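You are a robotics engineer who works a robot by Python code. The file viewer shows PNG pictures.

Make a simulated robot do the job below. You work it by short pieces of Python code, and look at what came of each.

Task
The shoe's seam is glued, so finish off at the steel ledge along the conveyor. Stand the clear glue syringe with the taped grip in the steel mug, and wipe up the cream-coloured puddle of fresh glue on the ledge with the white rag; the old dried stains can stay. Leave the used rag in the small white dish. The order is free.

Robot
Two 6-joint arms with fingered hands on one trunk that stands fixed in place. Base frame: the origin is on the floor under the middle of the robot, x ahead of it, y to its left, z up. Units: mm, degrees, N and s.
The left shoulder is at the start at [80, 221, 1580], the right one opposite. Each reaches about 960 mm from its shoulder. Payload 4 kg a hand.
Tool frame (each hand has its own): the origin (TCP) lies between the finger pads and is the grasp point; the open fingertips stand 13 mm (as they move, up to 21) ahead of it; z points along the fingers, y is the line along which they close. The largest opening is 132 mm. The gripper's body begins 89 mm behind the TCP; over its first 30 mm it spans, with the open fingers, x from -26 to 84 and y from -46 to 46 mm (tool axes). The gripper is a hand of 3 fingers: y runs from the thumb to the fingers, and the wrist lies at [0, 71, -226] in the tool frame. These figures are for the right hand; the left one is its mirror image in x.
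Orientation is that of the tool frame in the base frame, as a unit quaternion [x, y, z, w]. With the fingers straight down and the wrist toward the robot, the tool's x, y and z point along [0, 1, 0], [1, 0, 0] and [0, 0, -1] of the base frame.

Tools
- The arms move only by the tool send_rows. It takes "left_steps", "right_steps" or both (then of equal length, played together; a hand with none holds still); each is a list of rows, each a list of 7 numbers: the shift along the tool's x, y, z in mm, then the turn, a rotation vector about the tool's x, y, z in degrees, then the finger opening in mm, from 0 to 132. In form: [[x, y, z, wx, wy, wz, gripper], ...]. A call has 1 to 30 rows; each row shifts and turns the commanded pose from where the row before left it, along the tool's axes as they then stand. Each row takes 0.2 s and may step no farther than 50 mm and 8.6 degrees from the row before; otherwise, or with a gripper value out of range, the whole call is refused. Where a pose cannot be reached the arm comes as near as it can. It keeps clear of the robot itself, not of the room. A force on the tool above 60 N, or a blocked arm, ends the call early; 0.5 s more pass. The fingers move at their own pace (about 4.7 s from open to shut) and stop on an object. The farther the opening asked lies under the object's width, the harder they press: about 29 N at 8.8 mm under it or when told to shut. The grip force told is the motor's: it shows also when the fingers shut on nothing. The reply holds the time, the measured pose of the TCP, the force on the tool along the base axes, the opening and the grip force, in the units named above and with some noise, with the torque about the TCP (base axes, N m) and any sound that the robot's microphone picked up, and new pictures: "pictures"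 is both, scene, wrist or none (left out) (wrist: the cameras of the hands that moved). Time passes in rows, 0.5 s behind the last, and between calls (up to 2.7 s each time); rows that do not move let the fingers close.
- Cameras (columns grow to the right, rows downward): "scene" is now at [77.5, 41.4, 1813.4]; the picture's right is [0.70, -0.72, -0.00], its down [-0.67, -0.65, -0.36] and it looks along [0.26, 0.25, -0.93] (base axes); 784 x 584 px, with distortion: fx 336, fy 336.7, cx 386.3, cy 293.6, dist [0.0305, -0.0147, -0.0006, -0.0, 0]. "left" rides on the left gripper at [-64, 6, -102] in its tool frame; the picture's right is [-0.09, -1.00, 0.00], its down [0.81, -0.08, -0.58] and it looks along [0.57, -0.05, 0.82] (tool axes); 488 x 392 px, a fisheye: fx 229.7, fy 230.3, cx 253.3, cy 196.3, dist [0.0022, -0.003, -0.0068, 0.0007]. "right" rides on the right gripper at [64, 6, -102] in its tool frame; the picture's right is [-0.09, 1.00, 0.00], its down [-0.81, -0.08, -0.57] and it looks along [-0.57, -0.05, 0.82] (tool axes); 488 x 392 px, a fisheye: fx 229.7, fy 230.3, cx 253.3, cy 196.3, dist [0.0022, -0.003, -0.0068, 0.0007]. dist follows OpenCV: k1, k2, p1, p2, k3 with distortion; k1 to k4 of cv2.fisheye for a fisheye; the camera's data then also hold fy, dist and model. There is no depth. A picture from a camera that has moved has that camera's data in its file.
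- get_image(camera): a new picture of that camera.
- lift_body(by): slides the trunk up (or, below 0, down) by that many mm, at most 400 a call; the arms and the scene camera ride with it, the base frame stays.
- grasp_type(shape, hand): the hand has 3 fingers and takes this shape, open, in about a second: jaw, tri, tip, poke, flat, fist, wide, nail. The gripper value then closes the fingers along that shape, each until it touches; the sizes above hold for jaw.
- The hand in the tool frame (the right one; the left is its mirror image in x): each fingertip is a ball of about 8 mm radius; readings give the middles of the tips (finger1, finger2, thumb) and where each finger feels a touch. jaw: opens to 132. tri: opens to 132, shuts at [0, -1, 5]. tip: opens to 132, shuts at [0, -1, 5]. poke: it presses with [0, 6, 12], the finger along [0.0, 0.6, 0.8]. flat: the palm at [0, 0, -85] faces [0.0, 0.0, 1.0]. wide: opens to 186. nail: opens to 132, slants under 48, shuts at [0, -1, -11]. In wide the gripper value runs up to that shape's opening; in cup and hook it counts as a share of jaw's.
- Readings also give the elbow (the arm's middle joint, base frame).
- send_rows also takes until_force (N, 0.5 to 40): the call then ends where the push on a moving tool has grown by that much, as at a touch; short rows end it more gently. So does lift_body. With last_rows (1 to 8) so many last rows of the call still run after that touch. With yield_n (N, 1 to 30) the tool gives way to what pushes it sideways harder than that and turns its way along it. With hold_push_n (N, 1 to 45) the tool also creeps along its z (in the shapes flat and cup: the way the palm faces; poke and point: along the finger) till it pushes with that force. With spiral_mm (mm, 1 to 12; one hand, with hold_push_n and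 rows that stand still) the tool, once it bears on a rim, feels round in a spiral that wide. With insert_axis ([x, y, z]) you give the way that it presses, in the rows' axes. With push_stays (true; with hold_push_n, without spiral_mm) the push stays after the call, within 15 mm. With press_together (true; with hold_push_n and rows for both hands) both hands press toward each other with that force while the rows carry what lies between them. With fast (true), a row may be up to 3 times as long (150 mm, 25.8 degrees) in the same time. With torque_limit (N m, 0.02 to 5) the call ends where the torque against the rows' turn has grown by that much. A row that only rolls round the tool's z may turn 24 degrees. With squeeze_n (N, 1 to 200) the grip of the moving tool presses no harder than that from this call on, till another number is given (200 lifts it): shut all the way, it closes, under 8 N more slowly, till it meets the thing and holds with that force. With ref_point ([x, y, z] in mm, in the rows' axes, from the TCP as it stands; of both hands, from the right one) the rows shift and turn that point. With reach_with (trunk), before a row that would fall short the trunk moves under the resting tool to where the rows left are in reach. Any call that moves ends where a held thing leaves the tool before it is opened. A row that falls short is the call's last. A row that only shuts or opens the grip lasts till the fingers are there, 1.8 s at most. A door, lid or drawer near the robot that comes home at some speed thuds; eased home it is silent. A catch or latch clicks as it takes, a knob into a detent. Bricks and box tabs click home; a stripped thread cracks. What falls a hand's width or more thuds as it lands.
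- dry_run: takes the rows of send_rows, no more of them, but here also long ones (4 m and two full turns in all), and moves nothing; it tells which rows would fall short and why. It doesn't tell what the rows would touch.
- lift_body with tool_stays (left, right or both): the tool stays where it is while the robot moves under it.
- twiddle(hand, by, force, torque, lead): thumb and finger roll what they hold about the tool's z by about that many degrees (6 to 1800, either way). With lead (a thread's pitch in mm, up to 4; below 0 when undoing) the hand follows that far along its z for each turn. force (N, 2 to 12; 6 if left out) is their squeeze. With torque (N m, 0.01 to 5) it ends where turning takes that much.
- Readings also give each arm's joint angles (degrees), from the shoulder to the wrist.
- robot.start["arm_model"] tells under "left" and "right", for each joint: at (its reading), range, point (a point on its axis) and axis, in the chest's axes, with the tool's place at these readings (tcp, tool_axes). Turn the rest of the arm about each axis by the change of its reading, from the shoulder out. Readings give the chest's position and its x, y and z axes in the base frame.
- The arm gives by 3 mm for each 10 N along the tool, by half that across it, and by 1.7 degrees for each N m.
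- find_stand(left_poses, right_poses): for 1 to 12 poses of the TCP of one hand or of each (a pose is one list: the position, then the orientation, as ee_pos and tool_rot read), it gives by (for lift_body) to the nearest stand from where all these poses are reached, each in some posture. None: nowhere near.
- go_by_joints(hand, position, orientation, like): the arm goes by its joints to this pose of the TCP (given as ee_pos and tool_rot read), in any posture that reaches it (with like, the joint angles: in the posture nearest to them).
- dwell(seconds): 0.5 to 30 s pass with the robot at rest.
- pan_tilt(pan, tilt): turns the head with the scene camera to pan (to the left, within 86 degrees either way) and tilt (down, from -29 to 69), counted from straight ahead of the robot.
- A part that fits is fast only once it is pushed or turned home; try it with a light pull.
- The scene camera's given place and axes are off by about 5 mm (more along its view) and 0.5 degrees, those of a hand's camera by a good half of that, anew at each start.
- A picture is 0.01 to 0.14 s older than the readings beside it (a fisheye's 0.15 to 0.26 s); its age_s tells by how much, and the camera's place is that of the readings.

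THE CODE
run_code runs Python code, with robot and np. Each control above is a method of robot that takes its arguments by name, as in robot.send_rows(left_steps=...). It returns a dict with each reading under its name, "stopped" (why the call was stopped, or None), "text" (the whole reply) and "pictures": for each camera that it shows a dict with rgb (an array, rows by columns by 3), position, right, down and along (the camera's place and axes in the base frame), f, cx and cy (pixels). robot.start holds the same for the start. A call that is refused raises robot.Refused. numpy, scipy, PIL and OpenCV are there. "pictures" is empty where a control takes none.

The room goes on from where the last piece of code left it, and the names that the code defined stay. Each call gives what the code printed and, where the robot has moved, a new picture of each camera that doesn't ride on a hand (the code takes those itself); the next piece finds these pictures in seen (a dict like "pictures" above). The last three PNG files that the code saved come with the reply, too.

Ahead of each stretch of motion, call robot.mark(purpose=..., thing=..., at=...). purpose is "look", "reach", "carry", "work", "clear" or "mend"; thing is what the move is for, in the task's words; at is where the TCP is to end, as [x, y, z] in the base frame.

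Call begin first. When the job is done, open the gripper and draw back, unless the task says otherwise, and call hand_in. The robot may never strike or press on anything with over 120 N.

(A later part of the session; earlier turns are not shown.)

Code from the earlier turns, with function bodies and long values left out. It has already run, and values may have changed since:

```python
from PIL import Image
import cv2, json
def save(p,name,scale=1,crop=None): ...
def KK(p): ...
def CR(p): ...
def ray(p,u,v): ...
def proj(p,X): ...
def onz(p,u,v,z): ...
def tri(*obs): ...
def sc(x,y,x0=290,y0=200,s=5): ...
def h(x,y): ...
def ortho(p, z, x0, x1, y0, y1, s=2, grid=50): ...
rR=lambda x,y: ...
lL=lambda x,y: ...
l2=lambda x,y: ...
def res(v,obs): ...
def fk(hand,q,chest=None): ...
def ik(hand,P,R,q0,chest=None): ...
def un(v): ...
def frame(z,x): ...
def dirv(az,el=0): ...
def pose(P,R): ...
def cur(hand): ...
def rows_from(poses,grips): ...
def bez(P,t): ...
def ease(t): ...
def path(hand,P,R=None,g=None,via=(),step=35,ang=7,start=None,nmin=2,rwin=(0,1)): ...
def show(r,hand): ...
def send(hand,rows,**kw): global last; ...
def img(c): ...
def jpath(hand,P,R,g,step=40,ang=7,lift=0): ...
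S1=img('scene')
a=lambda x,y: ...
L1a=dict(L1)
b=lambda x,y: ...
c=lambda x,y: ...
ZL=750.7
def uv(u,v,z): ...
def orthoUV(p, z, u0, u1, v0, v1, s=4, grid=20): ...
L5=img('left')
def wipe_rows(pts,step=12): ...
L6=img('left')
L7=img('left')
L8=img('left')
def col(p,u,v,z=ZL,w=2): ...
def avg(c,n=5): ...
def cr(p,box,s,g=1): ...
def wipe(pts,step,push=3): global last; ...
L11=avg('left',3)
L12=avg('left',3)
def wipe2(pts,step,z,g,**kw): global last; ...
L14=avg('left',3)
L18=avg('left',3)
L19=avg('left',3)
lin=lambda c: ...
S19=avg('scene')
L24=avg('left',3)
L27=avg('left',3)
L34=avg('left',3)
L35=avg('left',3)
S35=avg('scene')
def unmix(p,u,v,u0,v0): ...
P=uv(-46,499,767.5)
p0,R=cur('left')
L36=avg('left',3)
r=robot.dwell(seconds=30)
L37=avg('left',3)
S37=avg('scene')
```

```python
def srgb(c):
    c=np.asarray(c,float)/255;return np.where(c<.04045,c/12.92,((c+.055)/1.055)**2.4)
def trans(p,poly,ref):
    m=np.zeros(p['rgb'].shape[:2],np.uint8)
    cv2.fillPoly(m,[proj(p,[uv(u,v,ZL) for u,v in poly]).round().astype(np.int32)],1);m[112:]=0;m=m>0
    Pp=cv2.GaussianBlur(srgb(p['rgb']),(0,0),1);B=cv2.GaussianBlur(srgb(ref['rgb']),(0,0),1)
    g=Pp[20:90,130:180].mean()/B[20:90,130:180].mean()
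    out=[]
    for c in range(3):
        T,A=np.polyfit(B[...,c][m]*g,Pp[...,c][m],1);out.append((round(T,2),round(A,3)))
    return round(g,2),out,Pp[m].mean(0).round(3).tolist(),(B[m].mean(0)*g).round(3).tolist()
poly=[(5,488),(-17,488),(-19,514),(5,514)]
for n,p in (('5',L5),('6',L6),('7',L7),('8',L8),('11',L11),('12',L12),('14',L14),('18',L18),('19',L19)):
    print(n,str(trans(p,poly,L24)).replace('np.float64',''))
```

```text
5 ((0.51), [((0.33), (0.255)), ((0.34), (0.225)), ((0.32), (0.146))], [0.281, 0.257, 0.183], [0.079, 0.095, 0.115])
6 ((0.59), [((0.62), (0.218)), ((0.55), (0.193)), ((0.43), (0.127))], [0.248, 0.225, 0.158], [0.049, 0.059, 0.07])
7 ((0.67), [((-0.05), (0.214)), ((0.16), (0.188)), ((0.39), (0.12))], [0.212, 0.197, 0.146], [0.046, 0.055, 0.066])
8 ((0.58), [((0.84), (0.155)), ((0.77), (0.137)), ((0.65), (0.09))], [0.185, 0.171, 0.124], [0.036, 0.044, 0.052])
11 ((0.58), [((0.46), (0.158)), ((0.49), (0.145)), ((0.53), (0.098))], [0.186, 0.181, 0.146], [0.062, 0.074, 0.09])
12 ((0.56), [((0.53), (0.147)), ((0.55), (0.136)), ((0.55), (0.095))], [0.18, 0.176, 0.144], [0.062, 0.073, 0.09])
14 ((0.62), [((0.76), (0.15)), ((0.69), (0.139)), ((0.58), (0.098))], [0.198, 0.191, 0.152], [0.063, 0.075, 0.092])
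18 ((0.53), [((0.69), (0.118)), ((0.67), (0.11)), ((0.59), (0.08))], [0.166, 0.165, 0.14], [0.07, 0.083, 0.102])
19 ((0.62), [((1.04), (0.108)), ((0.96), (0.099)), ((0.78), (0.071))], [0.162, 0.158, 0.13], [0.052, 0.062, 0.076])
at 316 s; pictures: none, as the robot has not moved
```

```python
P=uv(6,524,767)
robot.mark(purpose='work',thing='puddle of fresh glue',at=list(map(float,P)))
p0,R=cur('left')
r=send('left',path('left',P,R,0,via=[uv(-46,499,815),uv(6,524,815)],step=18))
L38=avg('left',3)
Image.fromarray(orthoUV(L38,ZL,-110,50,440,550,5)).save('a.png')
save(L38,'l.png',2.5)
```

```text
t 317.6 stopped None
  ee_pos [368.0, 372.7, 768.0]
  tool_rot [0.385, 0.923, 0.001, 0.001]
  ft_force [-0.3, 0.1, 0.2]
  ft_torque [0.0, 0.02, -0.01]
  grip_width 0.0
  grip_force 3.5
  fingertips [[-12.6, 5.2, 6.8], [12.2, 4.4, 6.1], [0.1, -6.8, 5.2]]
  joint angles [30.8, 15.8, 0.0, 37.5, 8.9, -92.1, 11.1]
  chest [4.4, 1.1, 1580.0]
  + left joints allow a turn about the tool's z of [180.0, -150.0]
at 318 s; pictures: scene, a.png, l.png
```

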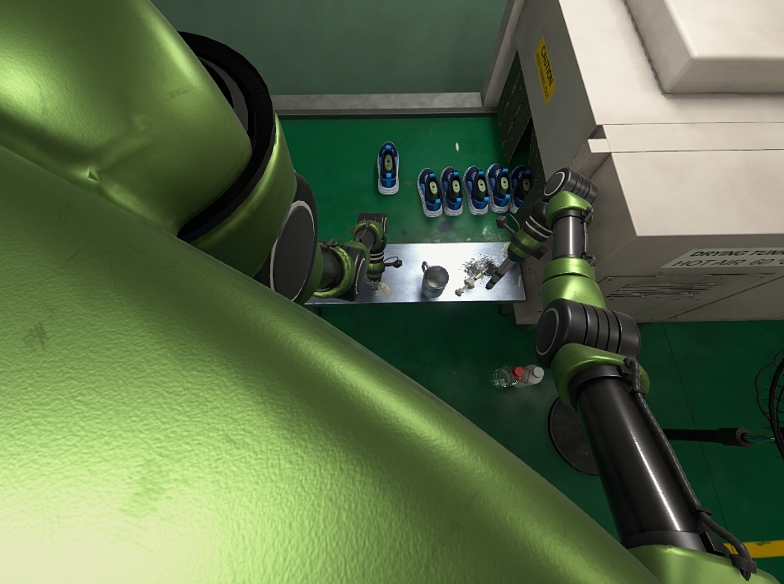

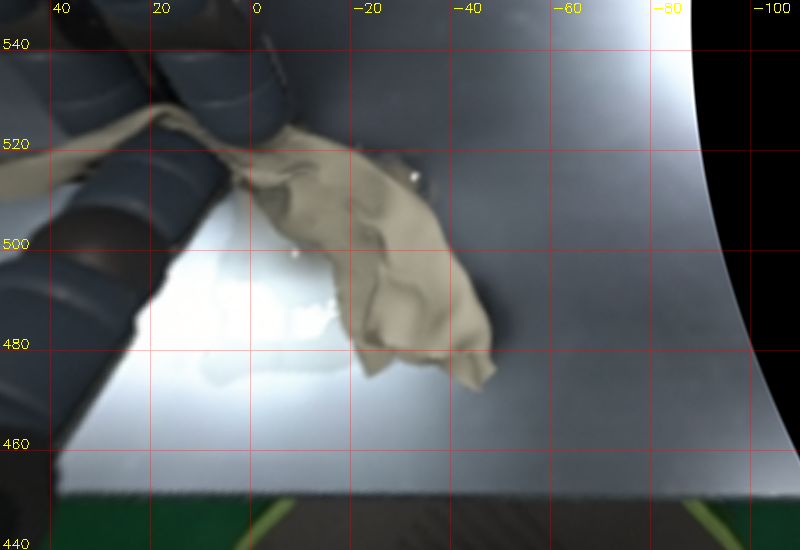

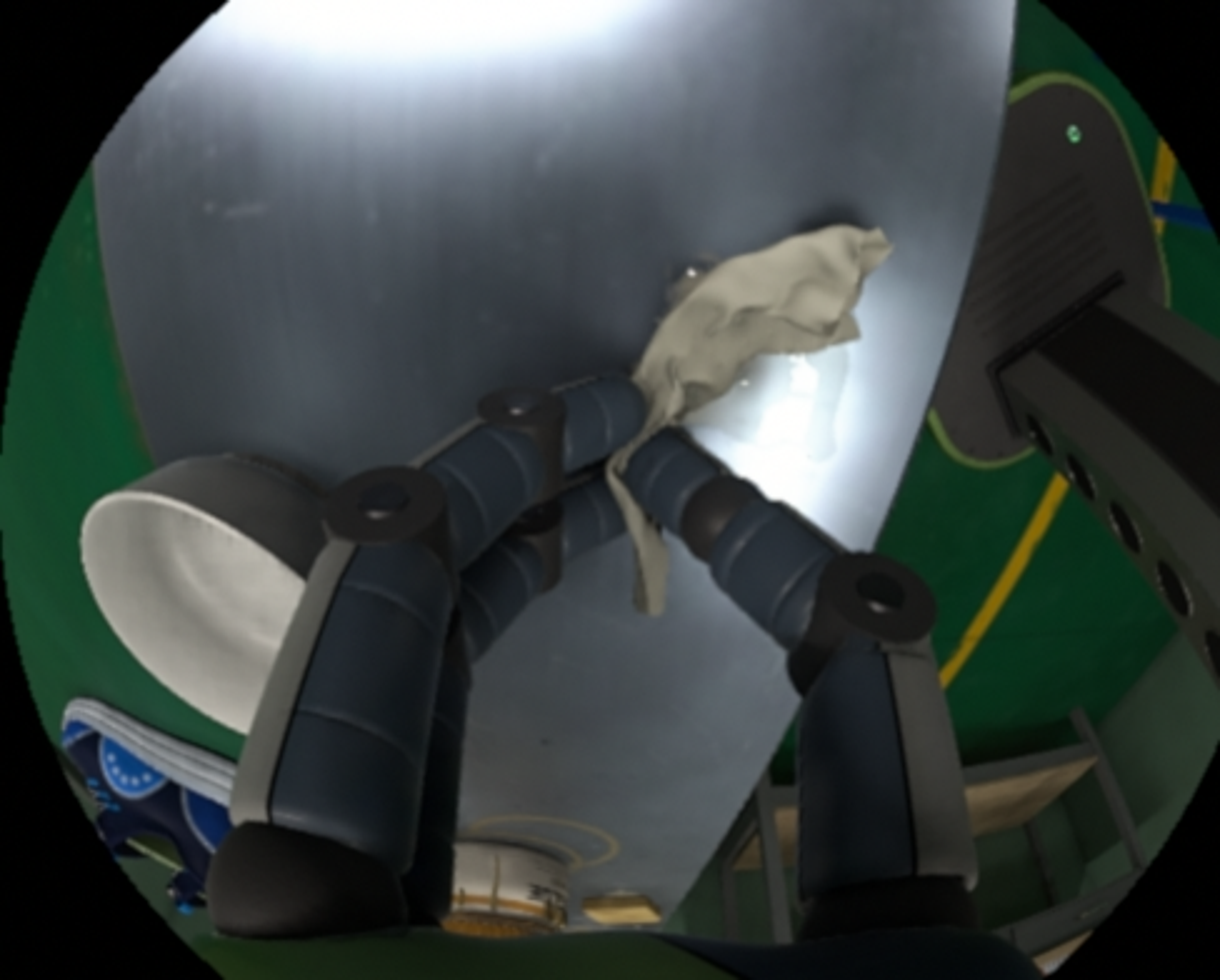

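```python
r=robot.dwell(seconds=20);last=r
L39=avg('left',3);S39=avg('scene')
r=robot.dwell(seconds=30);last=r
L40=avg('left',3);S40=avg('scene')
Image.fromarray(np.hstack([orthoUV(p,ZL,-60,30,460,540,5.5,0) for p in (L38,L39,L40)])).save('a.png')
Image.fromarray(np.hstack([cr(p,(358,272,398,304),12,1.2) for p in (S37,S39,S40)])).save('b.png')
```

```text
at 368 s; pictures: scene, a.png, b.png
```

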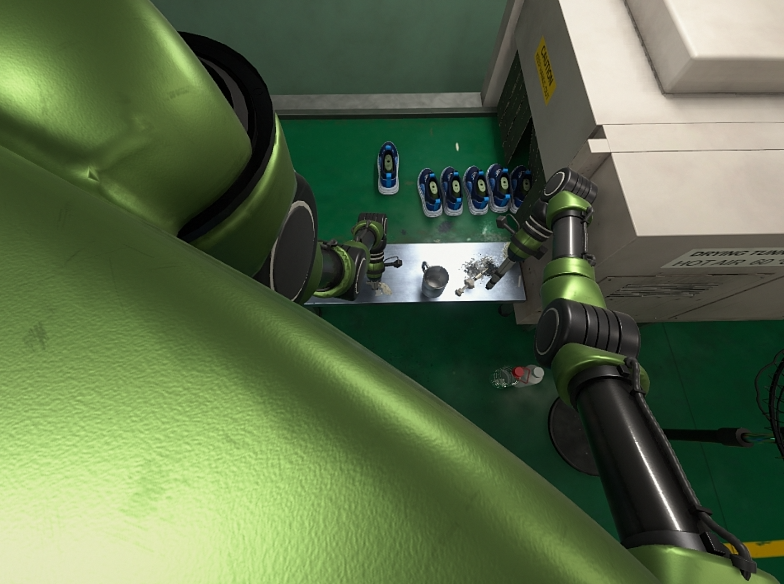

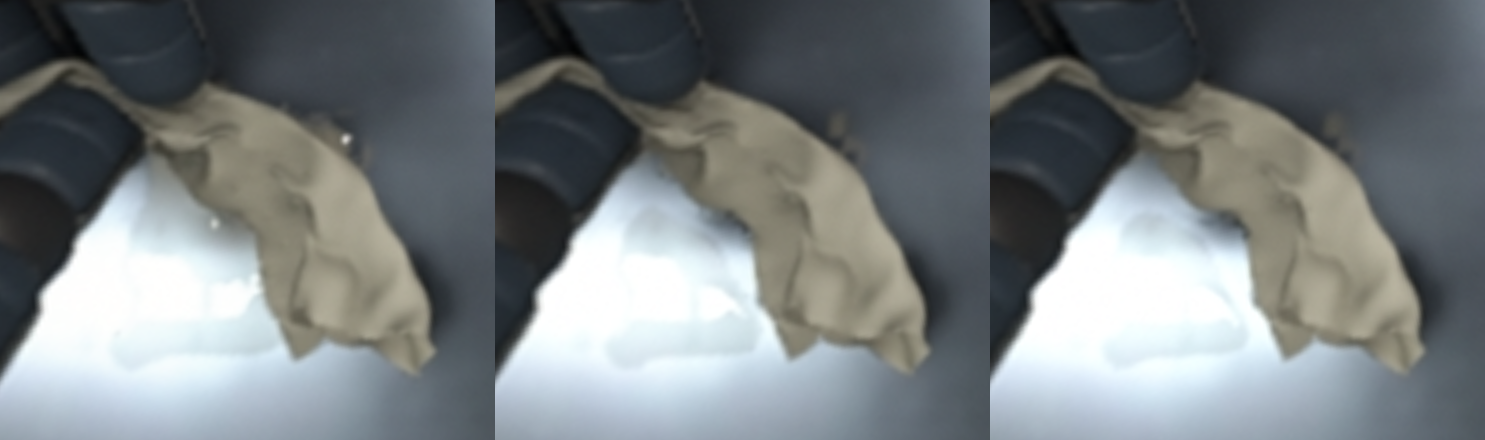

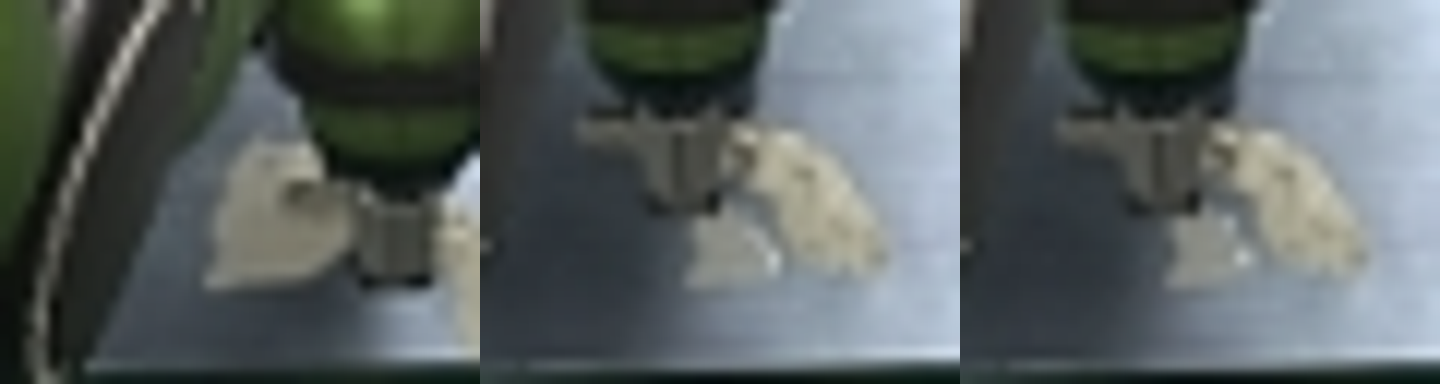

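```python
P=uv(25,520,815)
robot.mark(purpose='work',thing='puddle of fresh glue',at=list(map(float,P)))
p0,R=cur('left')
pts=[p0,uv(2.5,523,776),uv(1,521.5,788),uv(0,520,801),uv(3,520,812),uv(13,520,817),uv(25,520,815)]
r=send('left',rows_from([(p,R) for p in pts],[0]*6))
L41=avg('left',3);save(L41,'l.png',2.5);S41=avg('scene')
Image.fromarray(np.hstack([orthoUV(p,ZL,-70,70,450,560,5) for p in (L35,L41)])).save('a.png')
Image.fromarray(np.hstack([cr(p,(358,272,398,304),12,1.2) for p in (S19,S35,S41)])).save('b.png')
```

```text
t 369.3 stopped None
  ee_pos [348.3, 384.6, 816.7]
  tool_rot [0.384, 0.923, 0.0, 0.001]
  ft_force [-0.1, 0.0, -0.8]
  ft_torque [-0.03, 0.0, -0.01]
  grip_width 0.0
  grip_force 3.9
  fingertips [[-12.6, 5.2, 6.8], [12.2, 4.4, 6.1], [0.1, -6.8, 5.2]]
  joint angles [33.9, 6.5, 0.0, 60.6, 7.3, -106.2, 10.3]
  chest [4.3, 1.4, 1580.0]
  + left joints allow a turn about the tool's z of [180.0, -160.0]
at 369 s; pictures: scene, l.png, a.png, b.png
```

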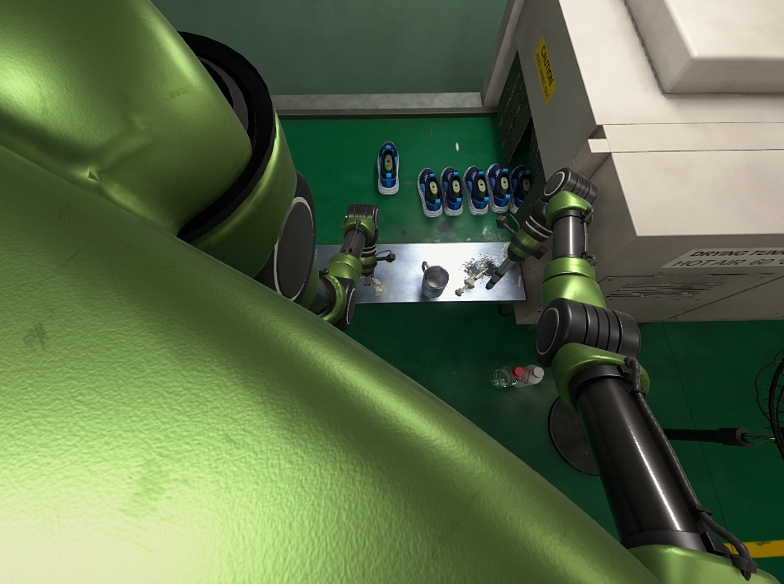

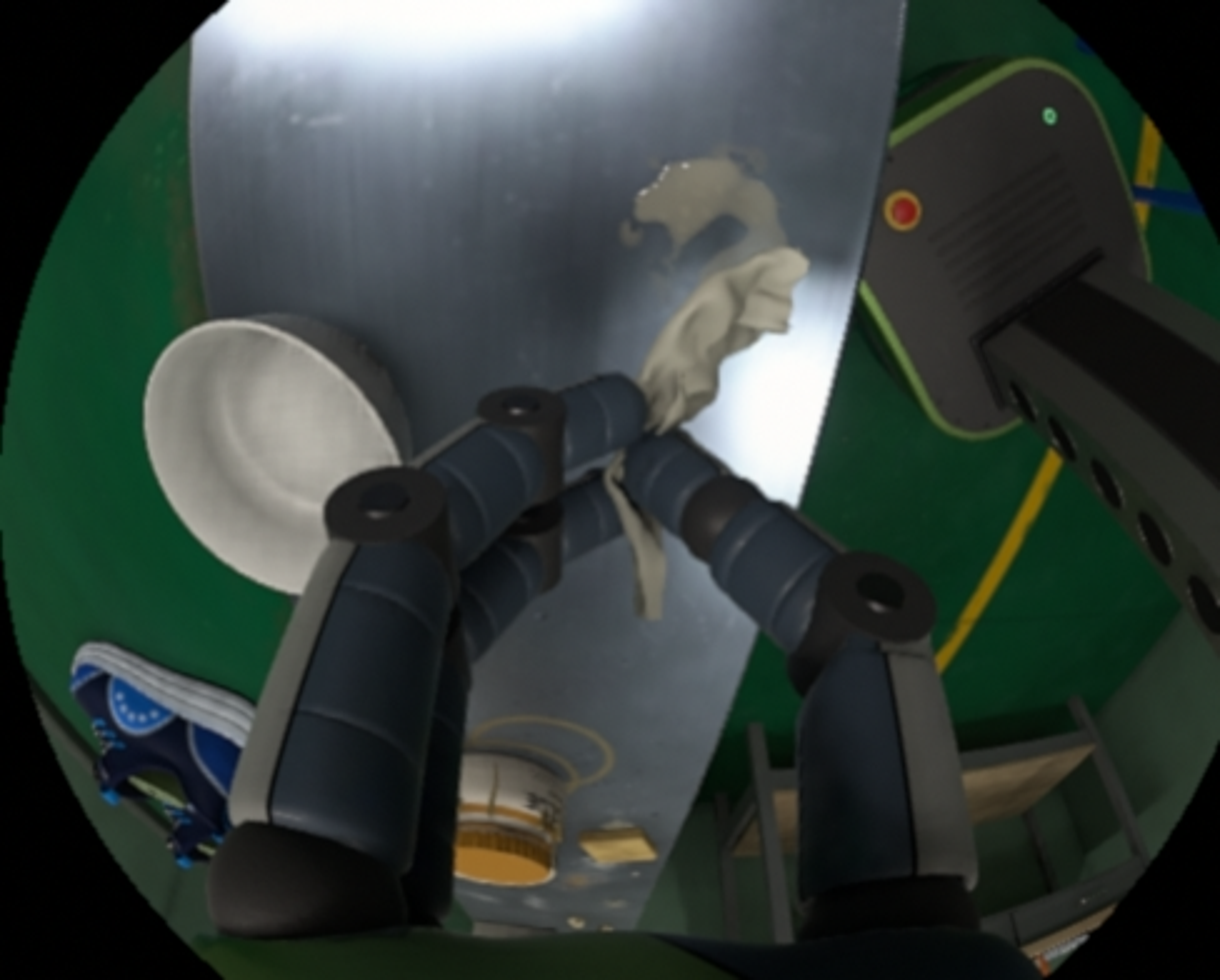

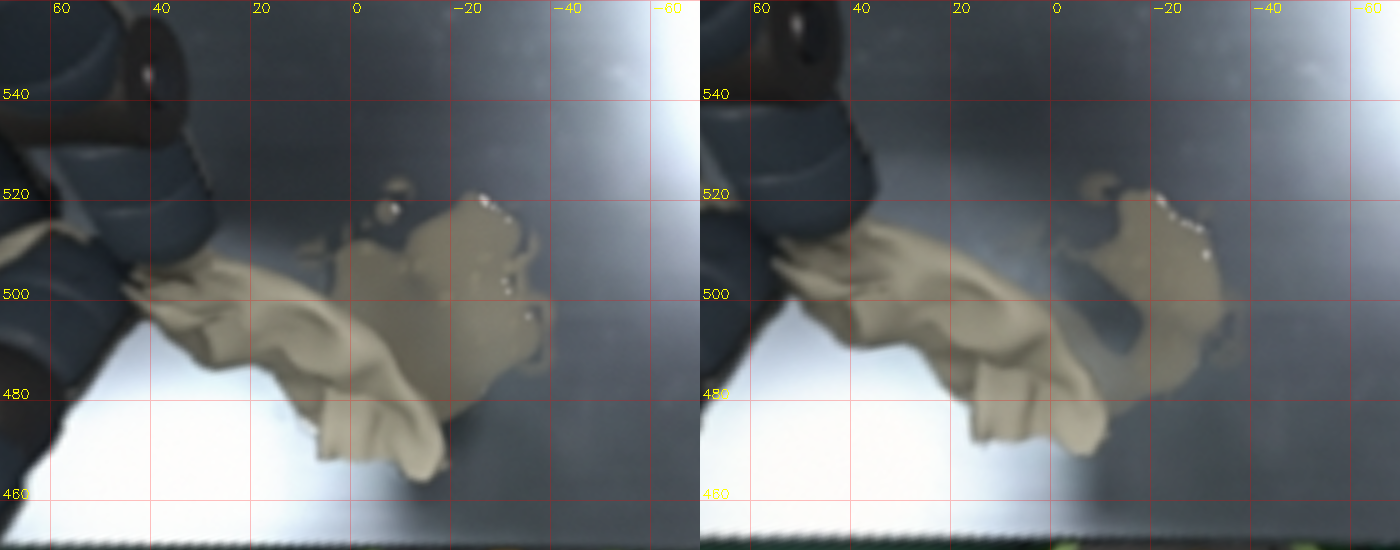

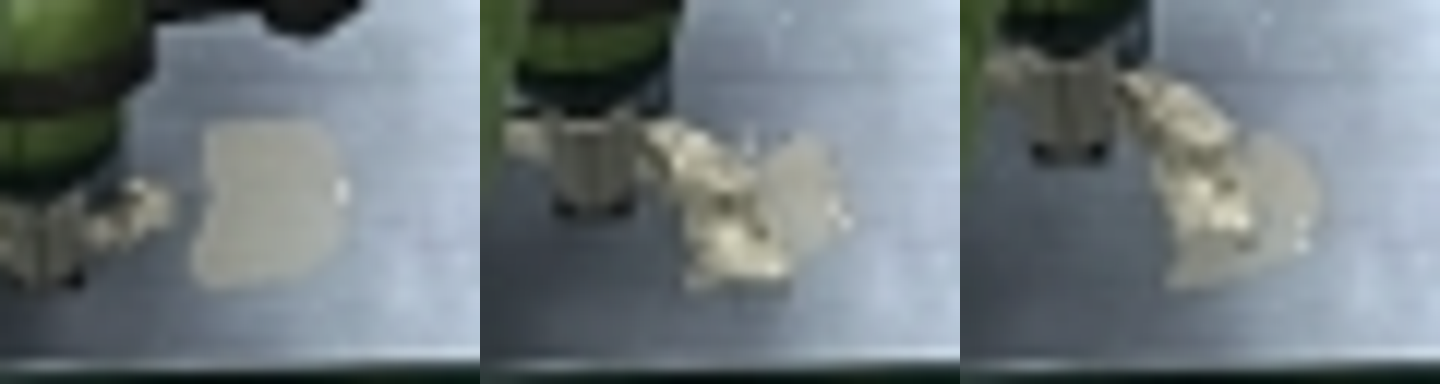

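```python
P=uv(52,512,812)
robot.mark(purpose='look',thing='puddle of fresh glue',at=list(map(float,P)))
p0,R=cur('left')
r=send('left',path('left',P,R,0,step=12))
L42=avg('left',4);S42=avg('scene')
def amap(p):
    o=srgb(orthoUV(p,ZL,-50,40,460,540,2,0))
    G=np.array([1,.88,.55]);Bk=np.array([1,1.19,1.48])
    a=(o@np.linalg.pinv(np.c_[G,Bk]).T)[...,0];return a
ims=[]
for n,p in (('L1',L1a),('L5',L5),('L19',L19),('L42',L42),('S1',S1),('S19',S19),('S42',S42)):
    a_=amap(p);ims.append(a_)
Image.fromarray(np.hstack([orthoUV(p,ZL,-50,40,460,540,5.5,0) for p in (L1a,L19,L42)])).save('a.png')
Image.fromarray(np.hstack([cr(p,(358,272,398,304),12,1.2) for p in (S1,S19,S42)])).save('b.png')
for n,p in (('S1',S1),('S19',S19),('S42',S42)):
    print(n,[col(p,u,v,762,1).round(0).tolist() for u,v in ((-22,505),(-2,487),(-22,540),(-2,462))])
for n,p in (('L1',L1a),('L19',L19),('L35',L35),('L42',L42)):
    print(n,unmix(p,-20,507,-20,535),unmix(p,-2,486,-2,465))
```

```text
t 370.4 stopped None
  ee_pos [326.0, 399.3, 810.9]
  tool_rot [0.384, 0.923, 0.0, 0.001]
  ft_force [0.7, -0.7, 0.2]
  ft_torque [0.0, 0.01, 0.0]
  grip_width 0.0
  grip_force 3.7
  fingertips [[-12.6, 5.2, 6.8], [12.2, 4.4, 6.1], [0.1, -6.8, 5.2]]
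  joint angles [37.7, 5.2, 0.0, 61.2, 4.8, -105.8, 6.6]
  chest [4.2, 1.3, 1580.0]
  + left joints allow a turn about the tool's z of [180.0, -160.0]
S1 [[147.0, 149.0, 143.0], [132.0, 134.0, 126.0], [115.0, 124.0, 137.0], [93.0, 102.0, 111.0]]
S19 [[138.0, 141.0, 138.0], [124.0, 128.0, 124.0], [113.0, 122.0, 134.0], [92.0, 101.0, 109.0]]
S42 [[137.0, 141.0, 137.0], [119.0, 124.0, 122.0], [114.0, 124.0, 137.0], [94.0, 101.0, 110.0]]
L1 [0.26, 0.152] [0.29, 0.046]
L19 [0.128, 0.067] [0.126, 0.053]
L35 [0.162, 0.029] [0.186, 0.043]
L42 [0.141, 0.048] [0.089, 0.041]
at 370 s; pictures: scene, a.png, b.png
```

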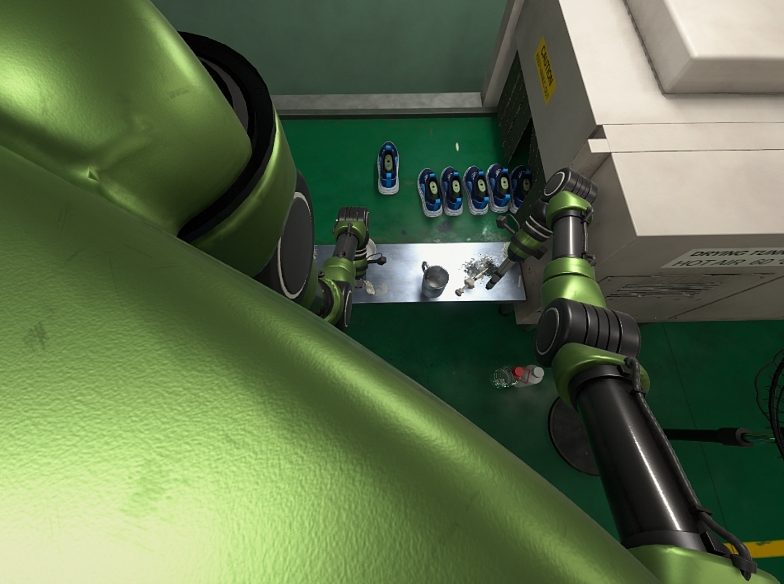

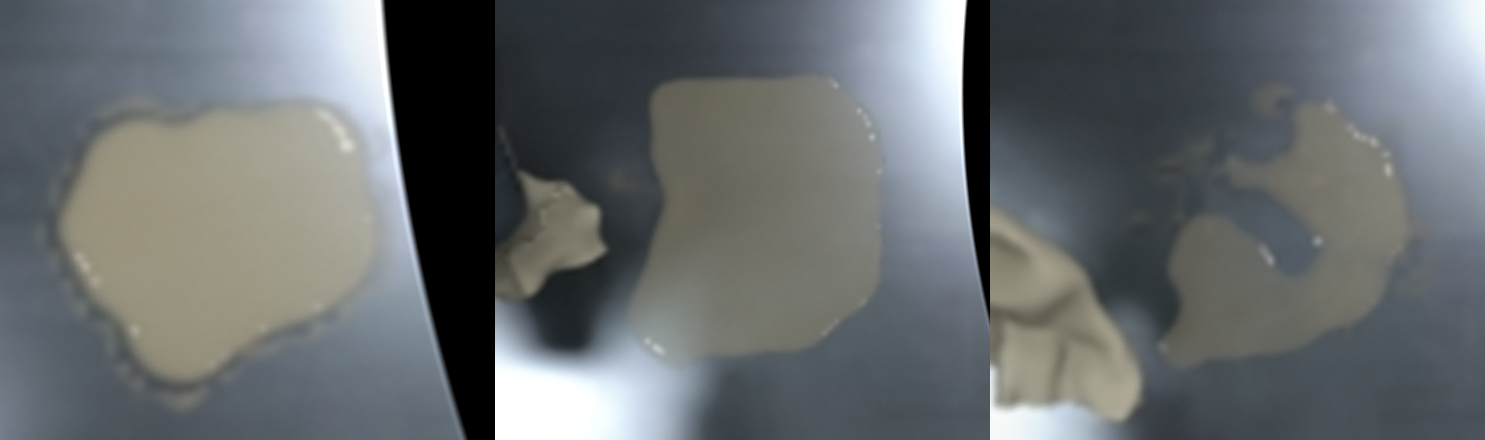

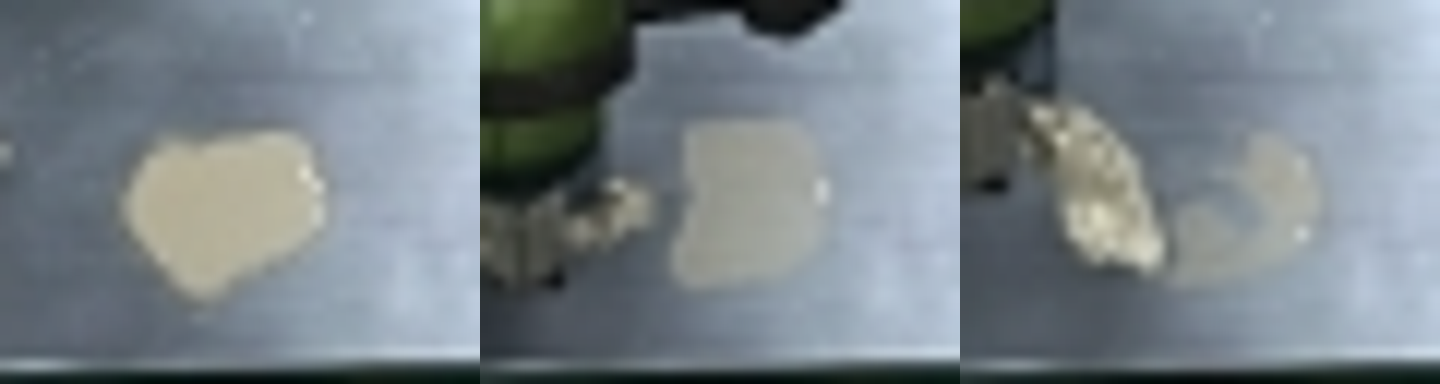

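```python
def dab(u,v,z=766.8,secs=60,via=None):
    global last
    P=uv(u,v,z);robot.mark(purpose='work',thing='puddle of fresh glue',at=list(map(float,P)))
    p0,R=cur('left')
    r=send('left',path('left',P,R,0,via=via or [uv(u,v,808)],step=16))
    A=avg('left',2)
    while secs>0:
        last=robot.dwell(seconds=min(30,secs));secs-=30
    return A,avg('left',2),avg('scene')
A,B,Sx=dab(19,516,secs=60)
Image.fromarray(np.hstack([orthoUV(p,ZL,-50,40,460,540,5.5,0) for p in (L42,A,B)])).save('a.png')
Image.fromarray(np.hstack([cr(p,(358,272,398,304),12,1.2) for p in (S42,Sx)])).save('b.png')
```

```text
t 371.9 stopped None
  ee_pos [349.3, 378.7, 766.6]
  tool_rot [0.384, 0.923, 0.001, 0.0]
  ft_force [0.6, 0.2, 1.3]
  ft_torque [-0.01, 0.02, -0.01]
  grip_width 0.0
  grip_force 3.7
  fingertips [[-12.6, 5.2, 6.8], [12.2, 4.4, 6.1], [0.1, -6.8, 5.2]]
  joint angles [33.1, 13.1, 0.0, 41.4, 7.5, -93.6, 9.5]
  chest [4.5, 1.3, 1580.0]
  + left_touch [[-11.7, 4.1, 14.8], None, None]
  + left joints allow a turn about the tool's z of [180.0, -150.0]
at 432 s; pictures: scene, a.png, b.png
```

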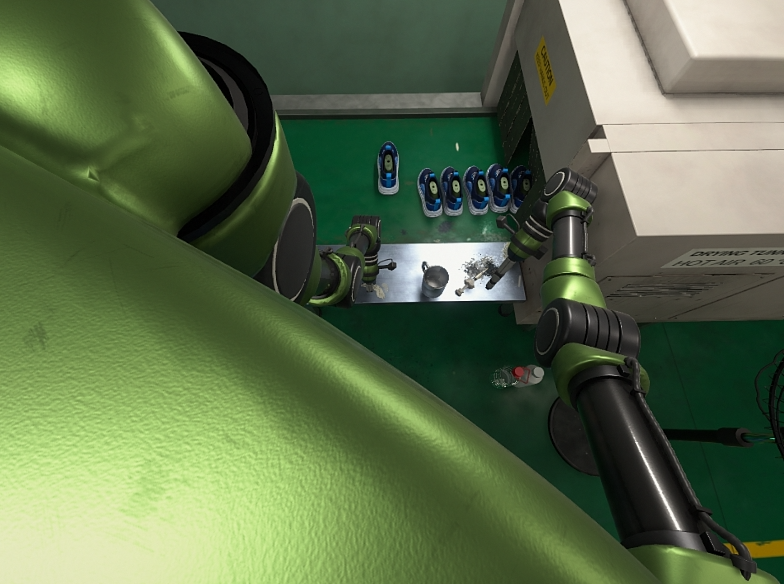

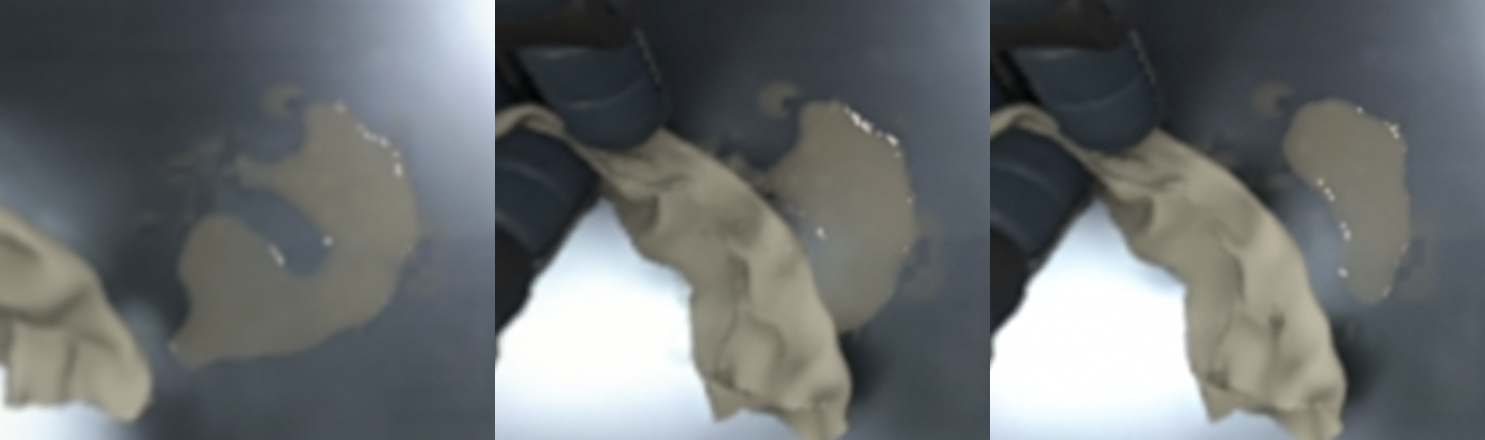

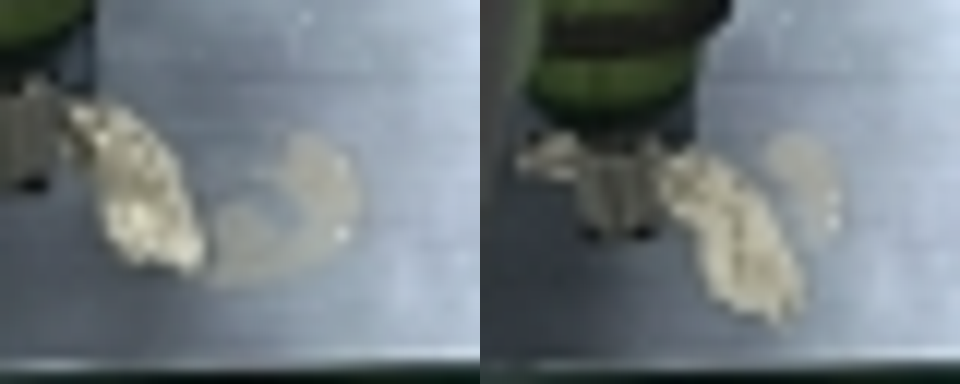

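```python
p0,_=cur('left')
A,B,Sx=dab(2,524,z=767.3,secs=60,via=[p0+[0,0,60],uv(2,524,825)])
Image.fromarray(np.hstack([orthoUV(p,ZL,-60,30,455,535,5.5,0) for p in (L42,A,B)])).save('a.png')
Image.fromarray(np.hstack([cr(p,(358,272,398,304),12,1.2) for p in (S42,Sx)])).save('b.png')
```

```text
t 434.1 stopped None
  ee_pos [372.4, 374.0, 766.1]
  tool_rot [0.384, 0.923, 0.002, 0.001]
  ft_force [0.0, 0.7, 4.2]
  ft_torque [0.01, -0.05, -0.01]
  grip_width 0.0
  grip_force 3.8
  fingertips [[-12.6, 5.2, 6.8], [12.2, 4.4, 6.1], [0.1, -6.8, 5.2]]
  joint angles [30.6, 17.4, 0.0, 34.7, 9.0, -90.9, 11.0]
  chest [4.2, 0.8, 1580.1]
  + left_touch [[-10.9, 3.6, 14.5], None, [0.5, -5.7, 13.7]]
  + left joints allow a turn about the tool's z of [180.0, -150.0]
at 494 s; pictures: scene, a.png, b.png
```

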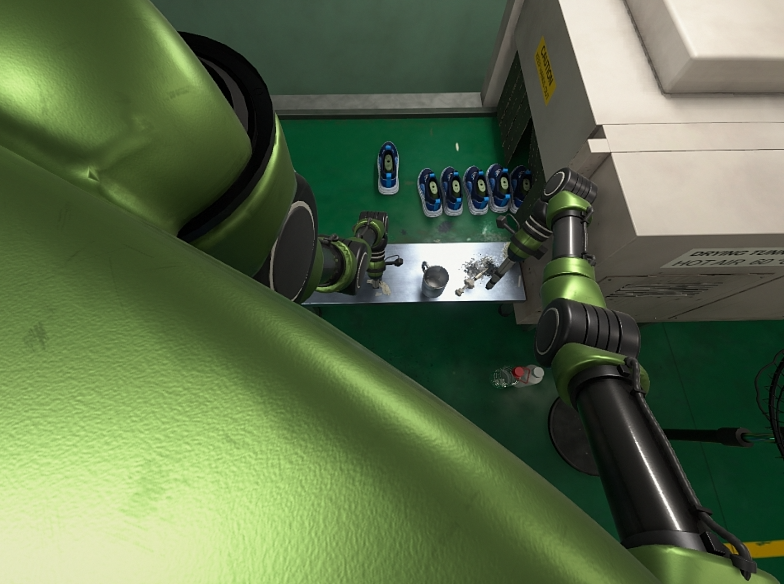

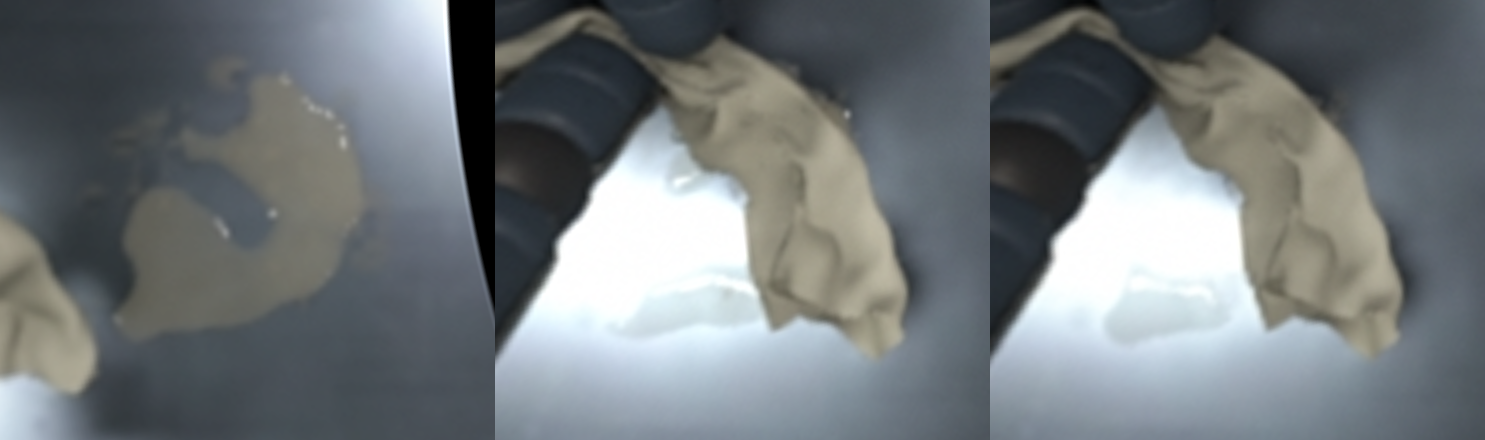

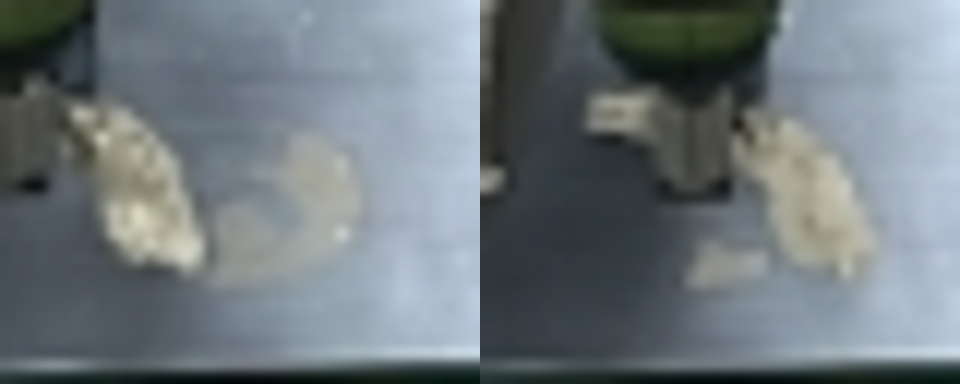

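```python
p0,_=cur('left')
A,B,Sx=dab(18,497,z=767.5,secs=45,via=[p0+[0,0,60],uv(18,497,825)])
Image.fromarray(np.hstack([orthoUV(p,ZL,-55,35,450,530,5.5,0) for p in (L42,A,B)])).save('a.png')
Image.fromarray(np.hstack([cr(p,(358,272,398,304),12,1.2) for p in (S42,Sx)])).save('b.png')
```

```text
t 496.2 stopped None
  ee_pos [336.5, 361.8, 768.1]
  tool_rot [0.384, 0.923, 0.001, 0.0]
  ft_force [-0.2, -0.4, -0.2]
  ft_torque [-0.06, -0.01, -0.02]
  grip_width 0.0
  grip_force 4.1
  fingertips [[-12.6, 5.2, 6.8], [12.2, 4.4, 6.1], [0.1, -6.8, 5.2]]
  joint angles [32.0, 8.7, 0.0, 47.9, 8.2, -95.5, 10.6]
  chest [4.7, 1.4, 1580.0]
  + left joints allow a turn about the tool's z of [180.0, -150.0]
at 541 s; pictures: scene, a.png, b.png
```

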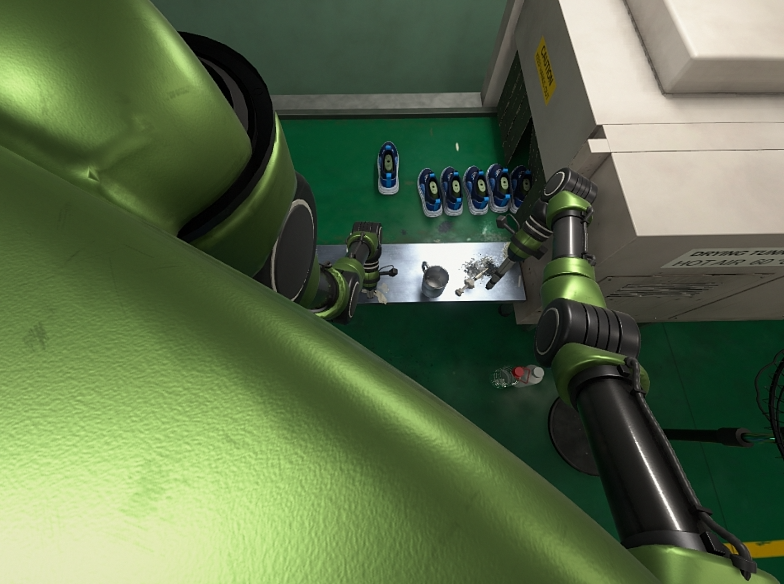

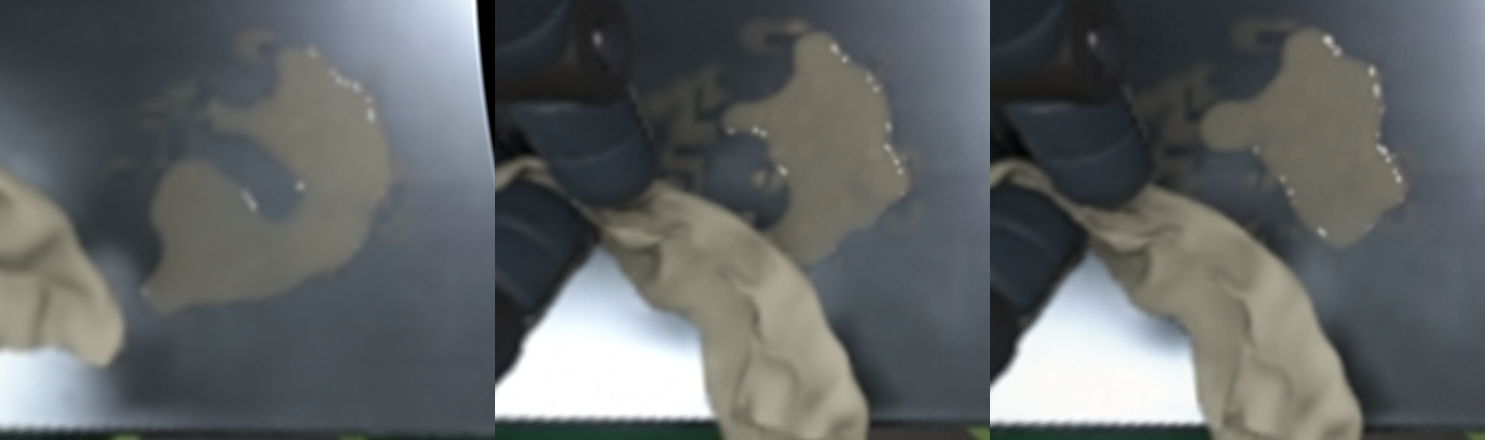

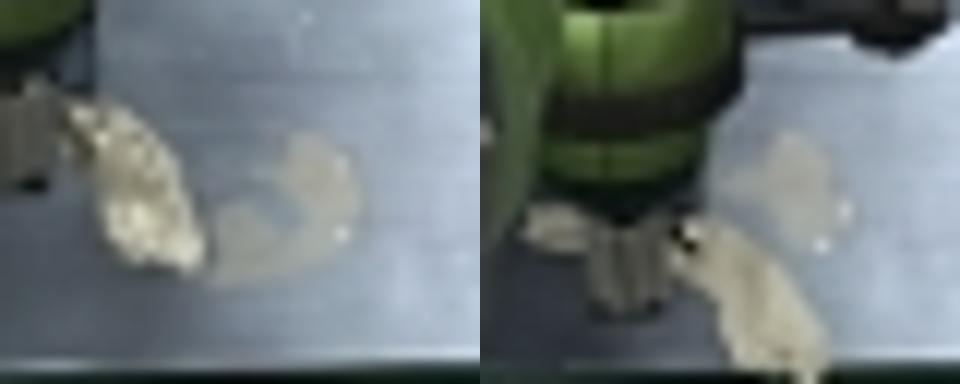

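```python
p0,R=cur('left')
P=uv(-40,507,767.5);robot.mark(purpose='work',thing='puddle of fresh glue',at=list(map(float,P)))
rows=path('left',P,R,0,via=[p0+[0,0,55],uv(-40,507,820)],step=18)+[[0,0,0,0,0,0,22]]
r=send('left',rows)
L43=avg('left',3);S43=avg('scene')
last=robot.dwell(seconds=20)
L44=avg('left',3);S44=avg('scene')
Image.fromarray(np.hstack([orthoUV(p,ZL,-90,40,450,540,5.5,0) for p in (L43,L44)])).save('a.png')
Image.fromarray(np.hstack([cr(p,(358,272,408,304),12,1.2) for p in (S43,S44)])).save('b.png')
```

```text
t 543.6 stopped None
  ee_pos [388.2, 330.7, 765.6]
  tool_rot [0.384, 0.923, 0.001, 0.0]
  ft_force [0.8, 0.3, 0.0]
  ft_torque [-0.03, -0.01, -0.02]
  grip_width 22.9
  grip_force 0.1
  fingertips [[-11.9, 18.6, 5.5], [12.0, 19.5, 5.7], [-0.1, -19.5, 3.9]]
  joint angles [24.0, 15.8, 0.0, 37.2, 13.1, -90.8, 16.4]
  chest [4.8, 1.1, 1580.0]
  + left joints allow a turn about the tool's z of [190.0, -140.0]
at 564 s; pictures: scene, a.png, b.png
```

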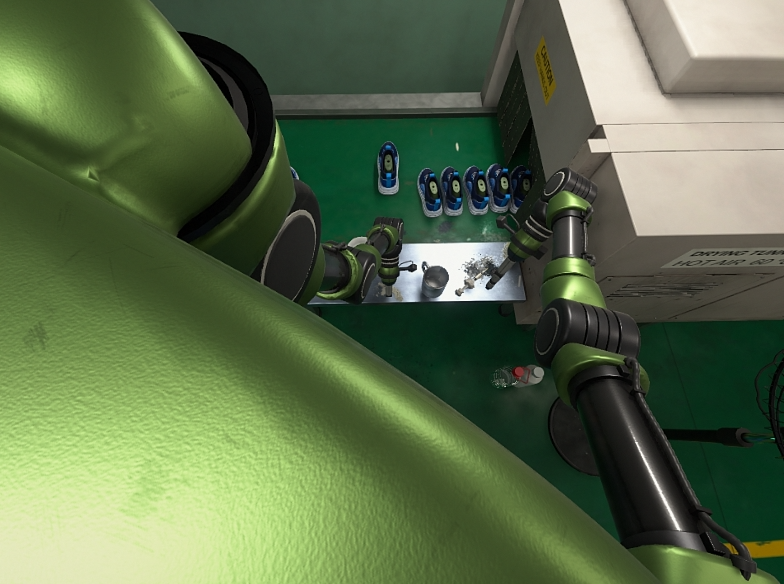

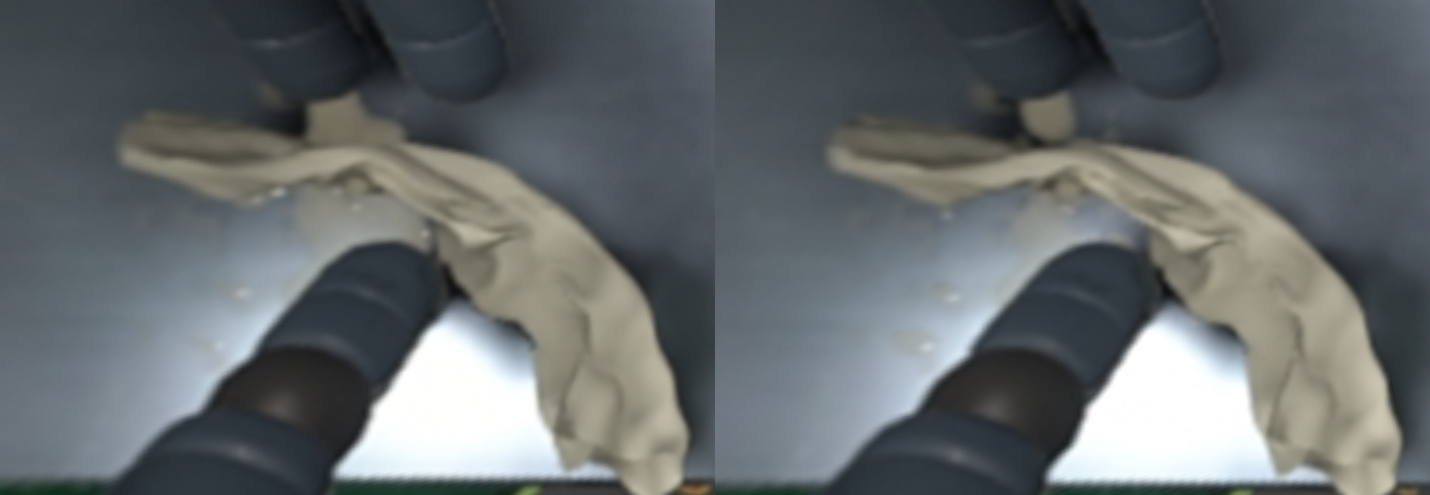

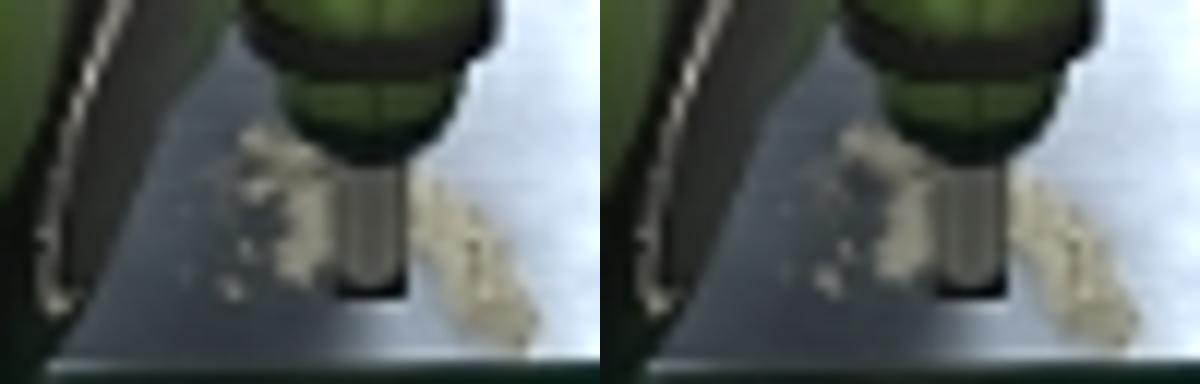

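```python
p0,R=cur('left')
P=uv(-41,498,766);robot.mark(purpose='work',thing='puddle of fresh glue',at=list(map(float,P)))
R2=frame([0,0,-1],dirv(160))
rows=path('left',P,R2,7,nmin=28)
r=send('left',rows)
L45=avg('left',3);S45=avg('scene')
last=robot.dwell(seconds=30)
L46=avg('left',3);S46=avg('scene')
Image.fromarray(np.hstack([orthoUV(p,ZL,-90,40,450,540,5.5,0) for p in (L45,L46)])).save('a.png')
Image.fromarray(np.hstack([cr(p,(358,272,408,304),12,1.2) for p in (S45,S46)])).save('b.png')
```

```text
t 569.4 stopped None
  ee_pos [380.6, 324.7, 767.7]
  tool_rot [0.177, 0.984, -0.001, 0.0]
  ft_force [-0.3, 0.3, 0.5]
  ft_torque [-0.02, 0.0, 0.0]
  grip_width 5.8
  grip_force 0.3
  fingertips [[-11.6, 9.9, 4.2], [12.1, 10.2, 5.1], [-0.6, -10.3, 3.6]]
  joint angles [27.6, 9.9, 0.0, 46.2, 25.6, -88.1, 33.8]
  chest [4.5, 1.1, 1580.0]
  + left joints allow a turn about the tool's z of [220.0, -110.0]
at 599 s; pictures: scene, a.png, b.png
```

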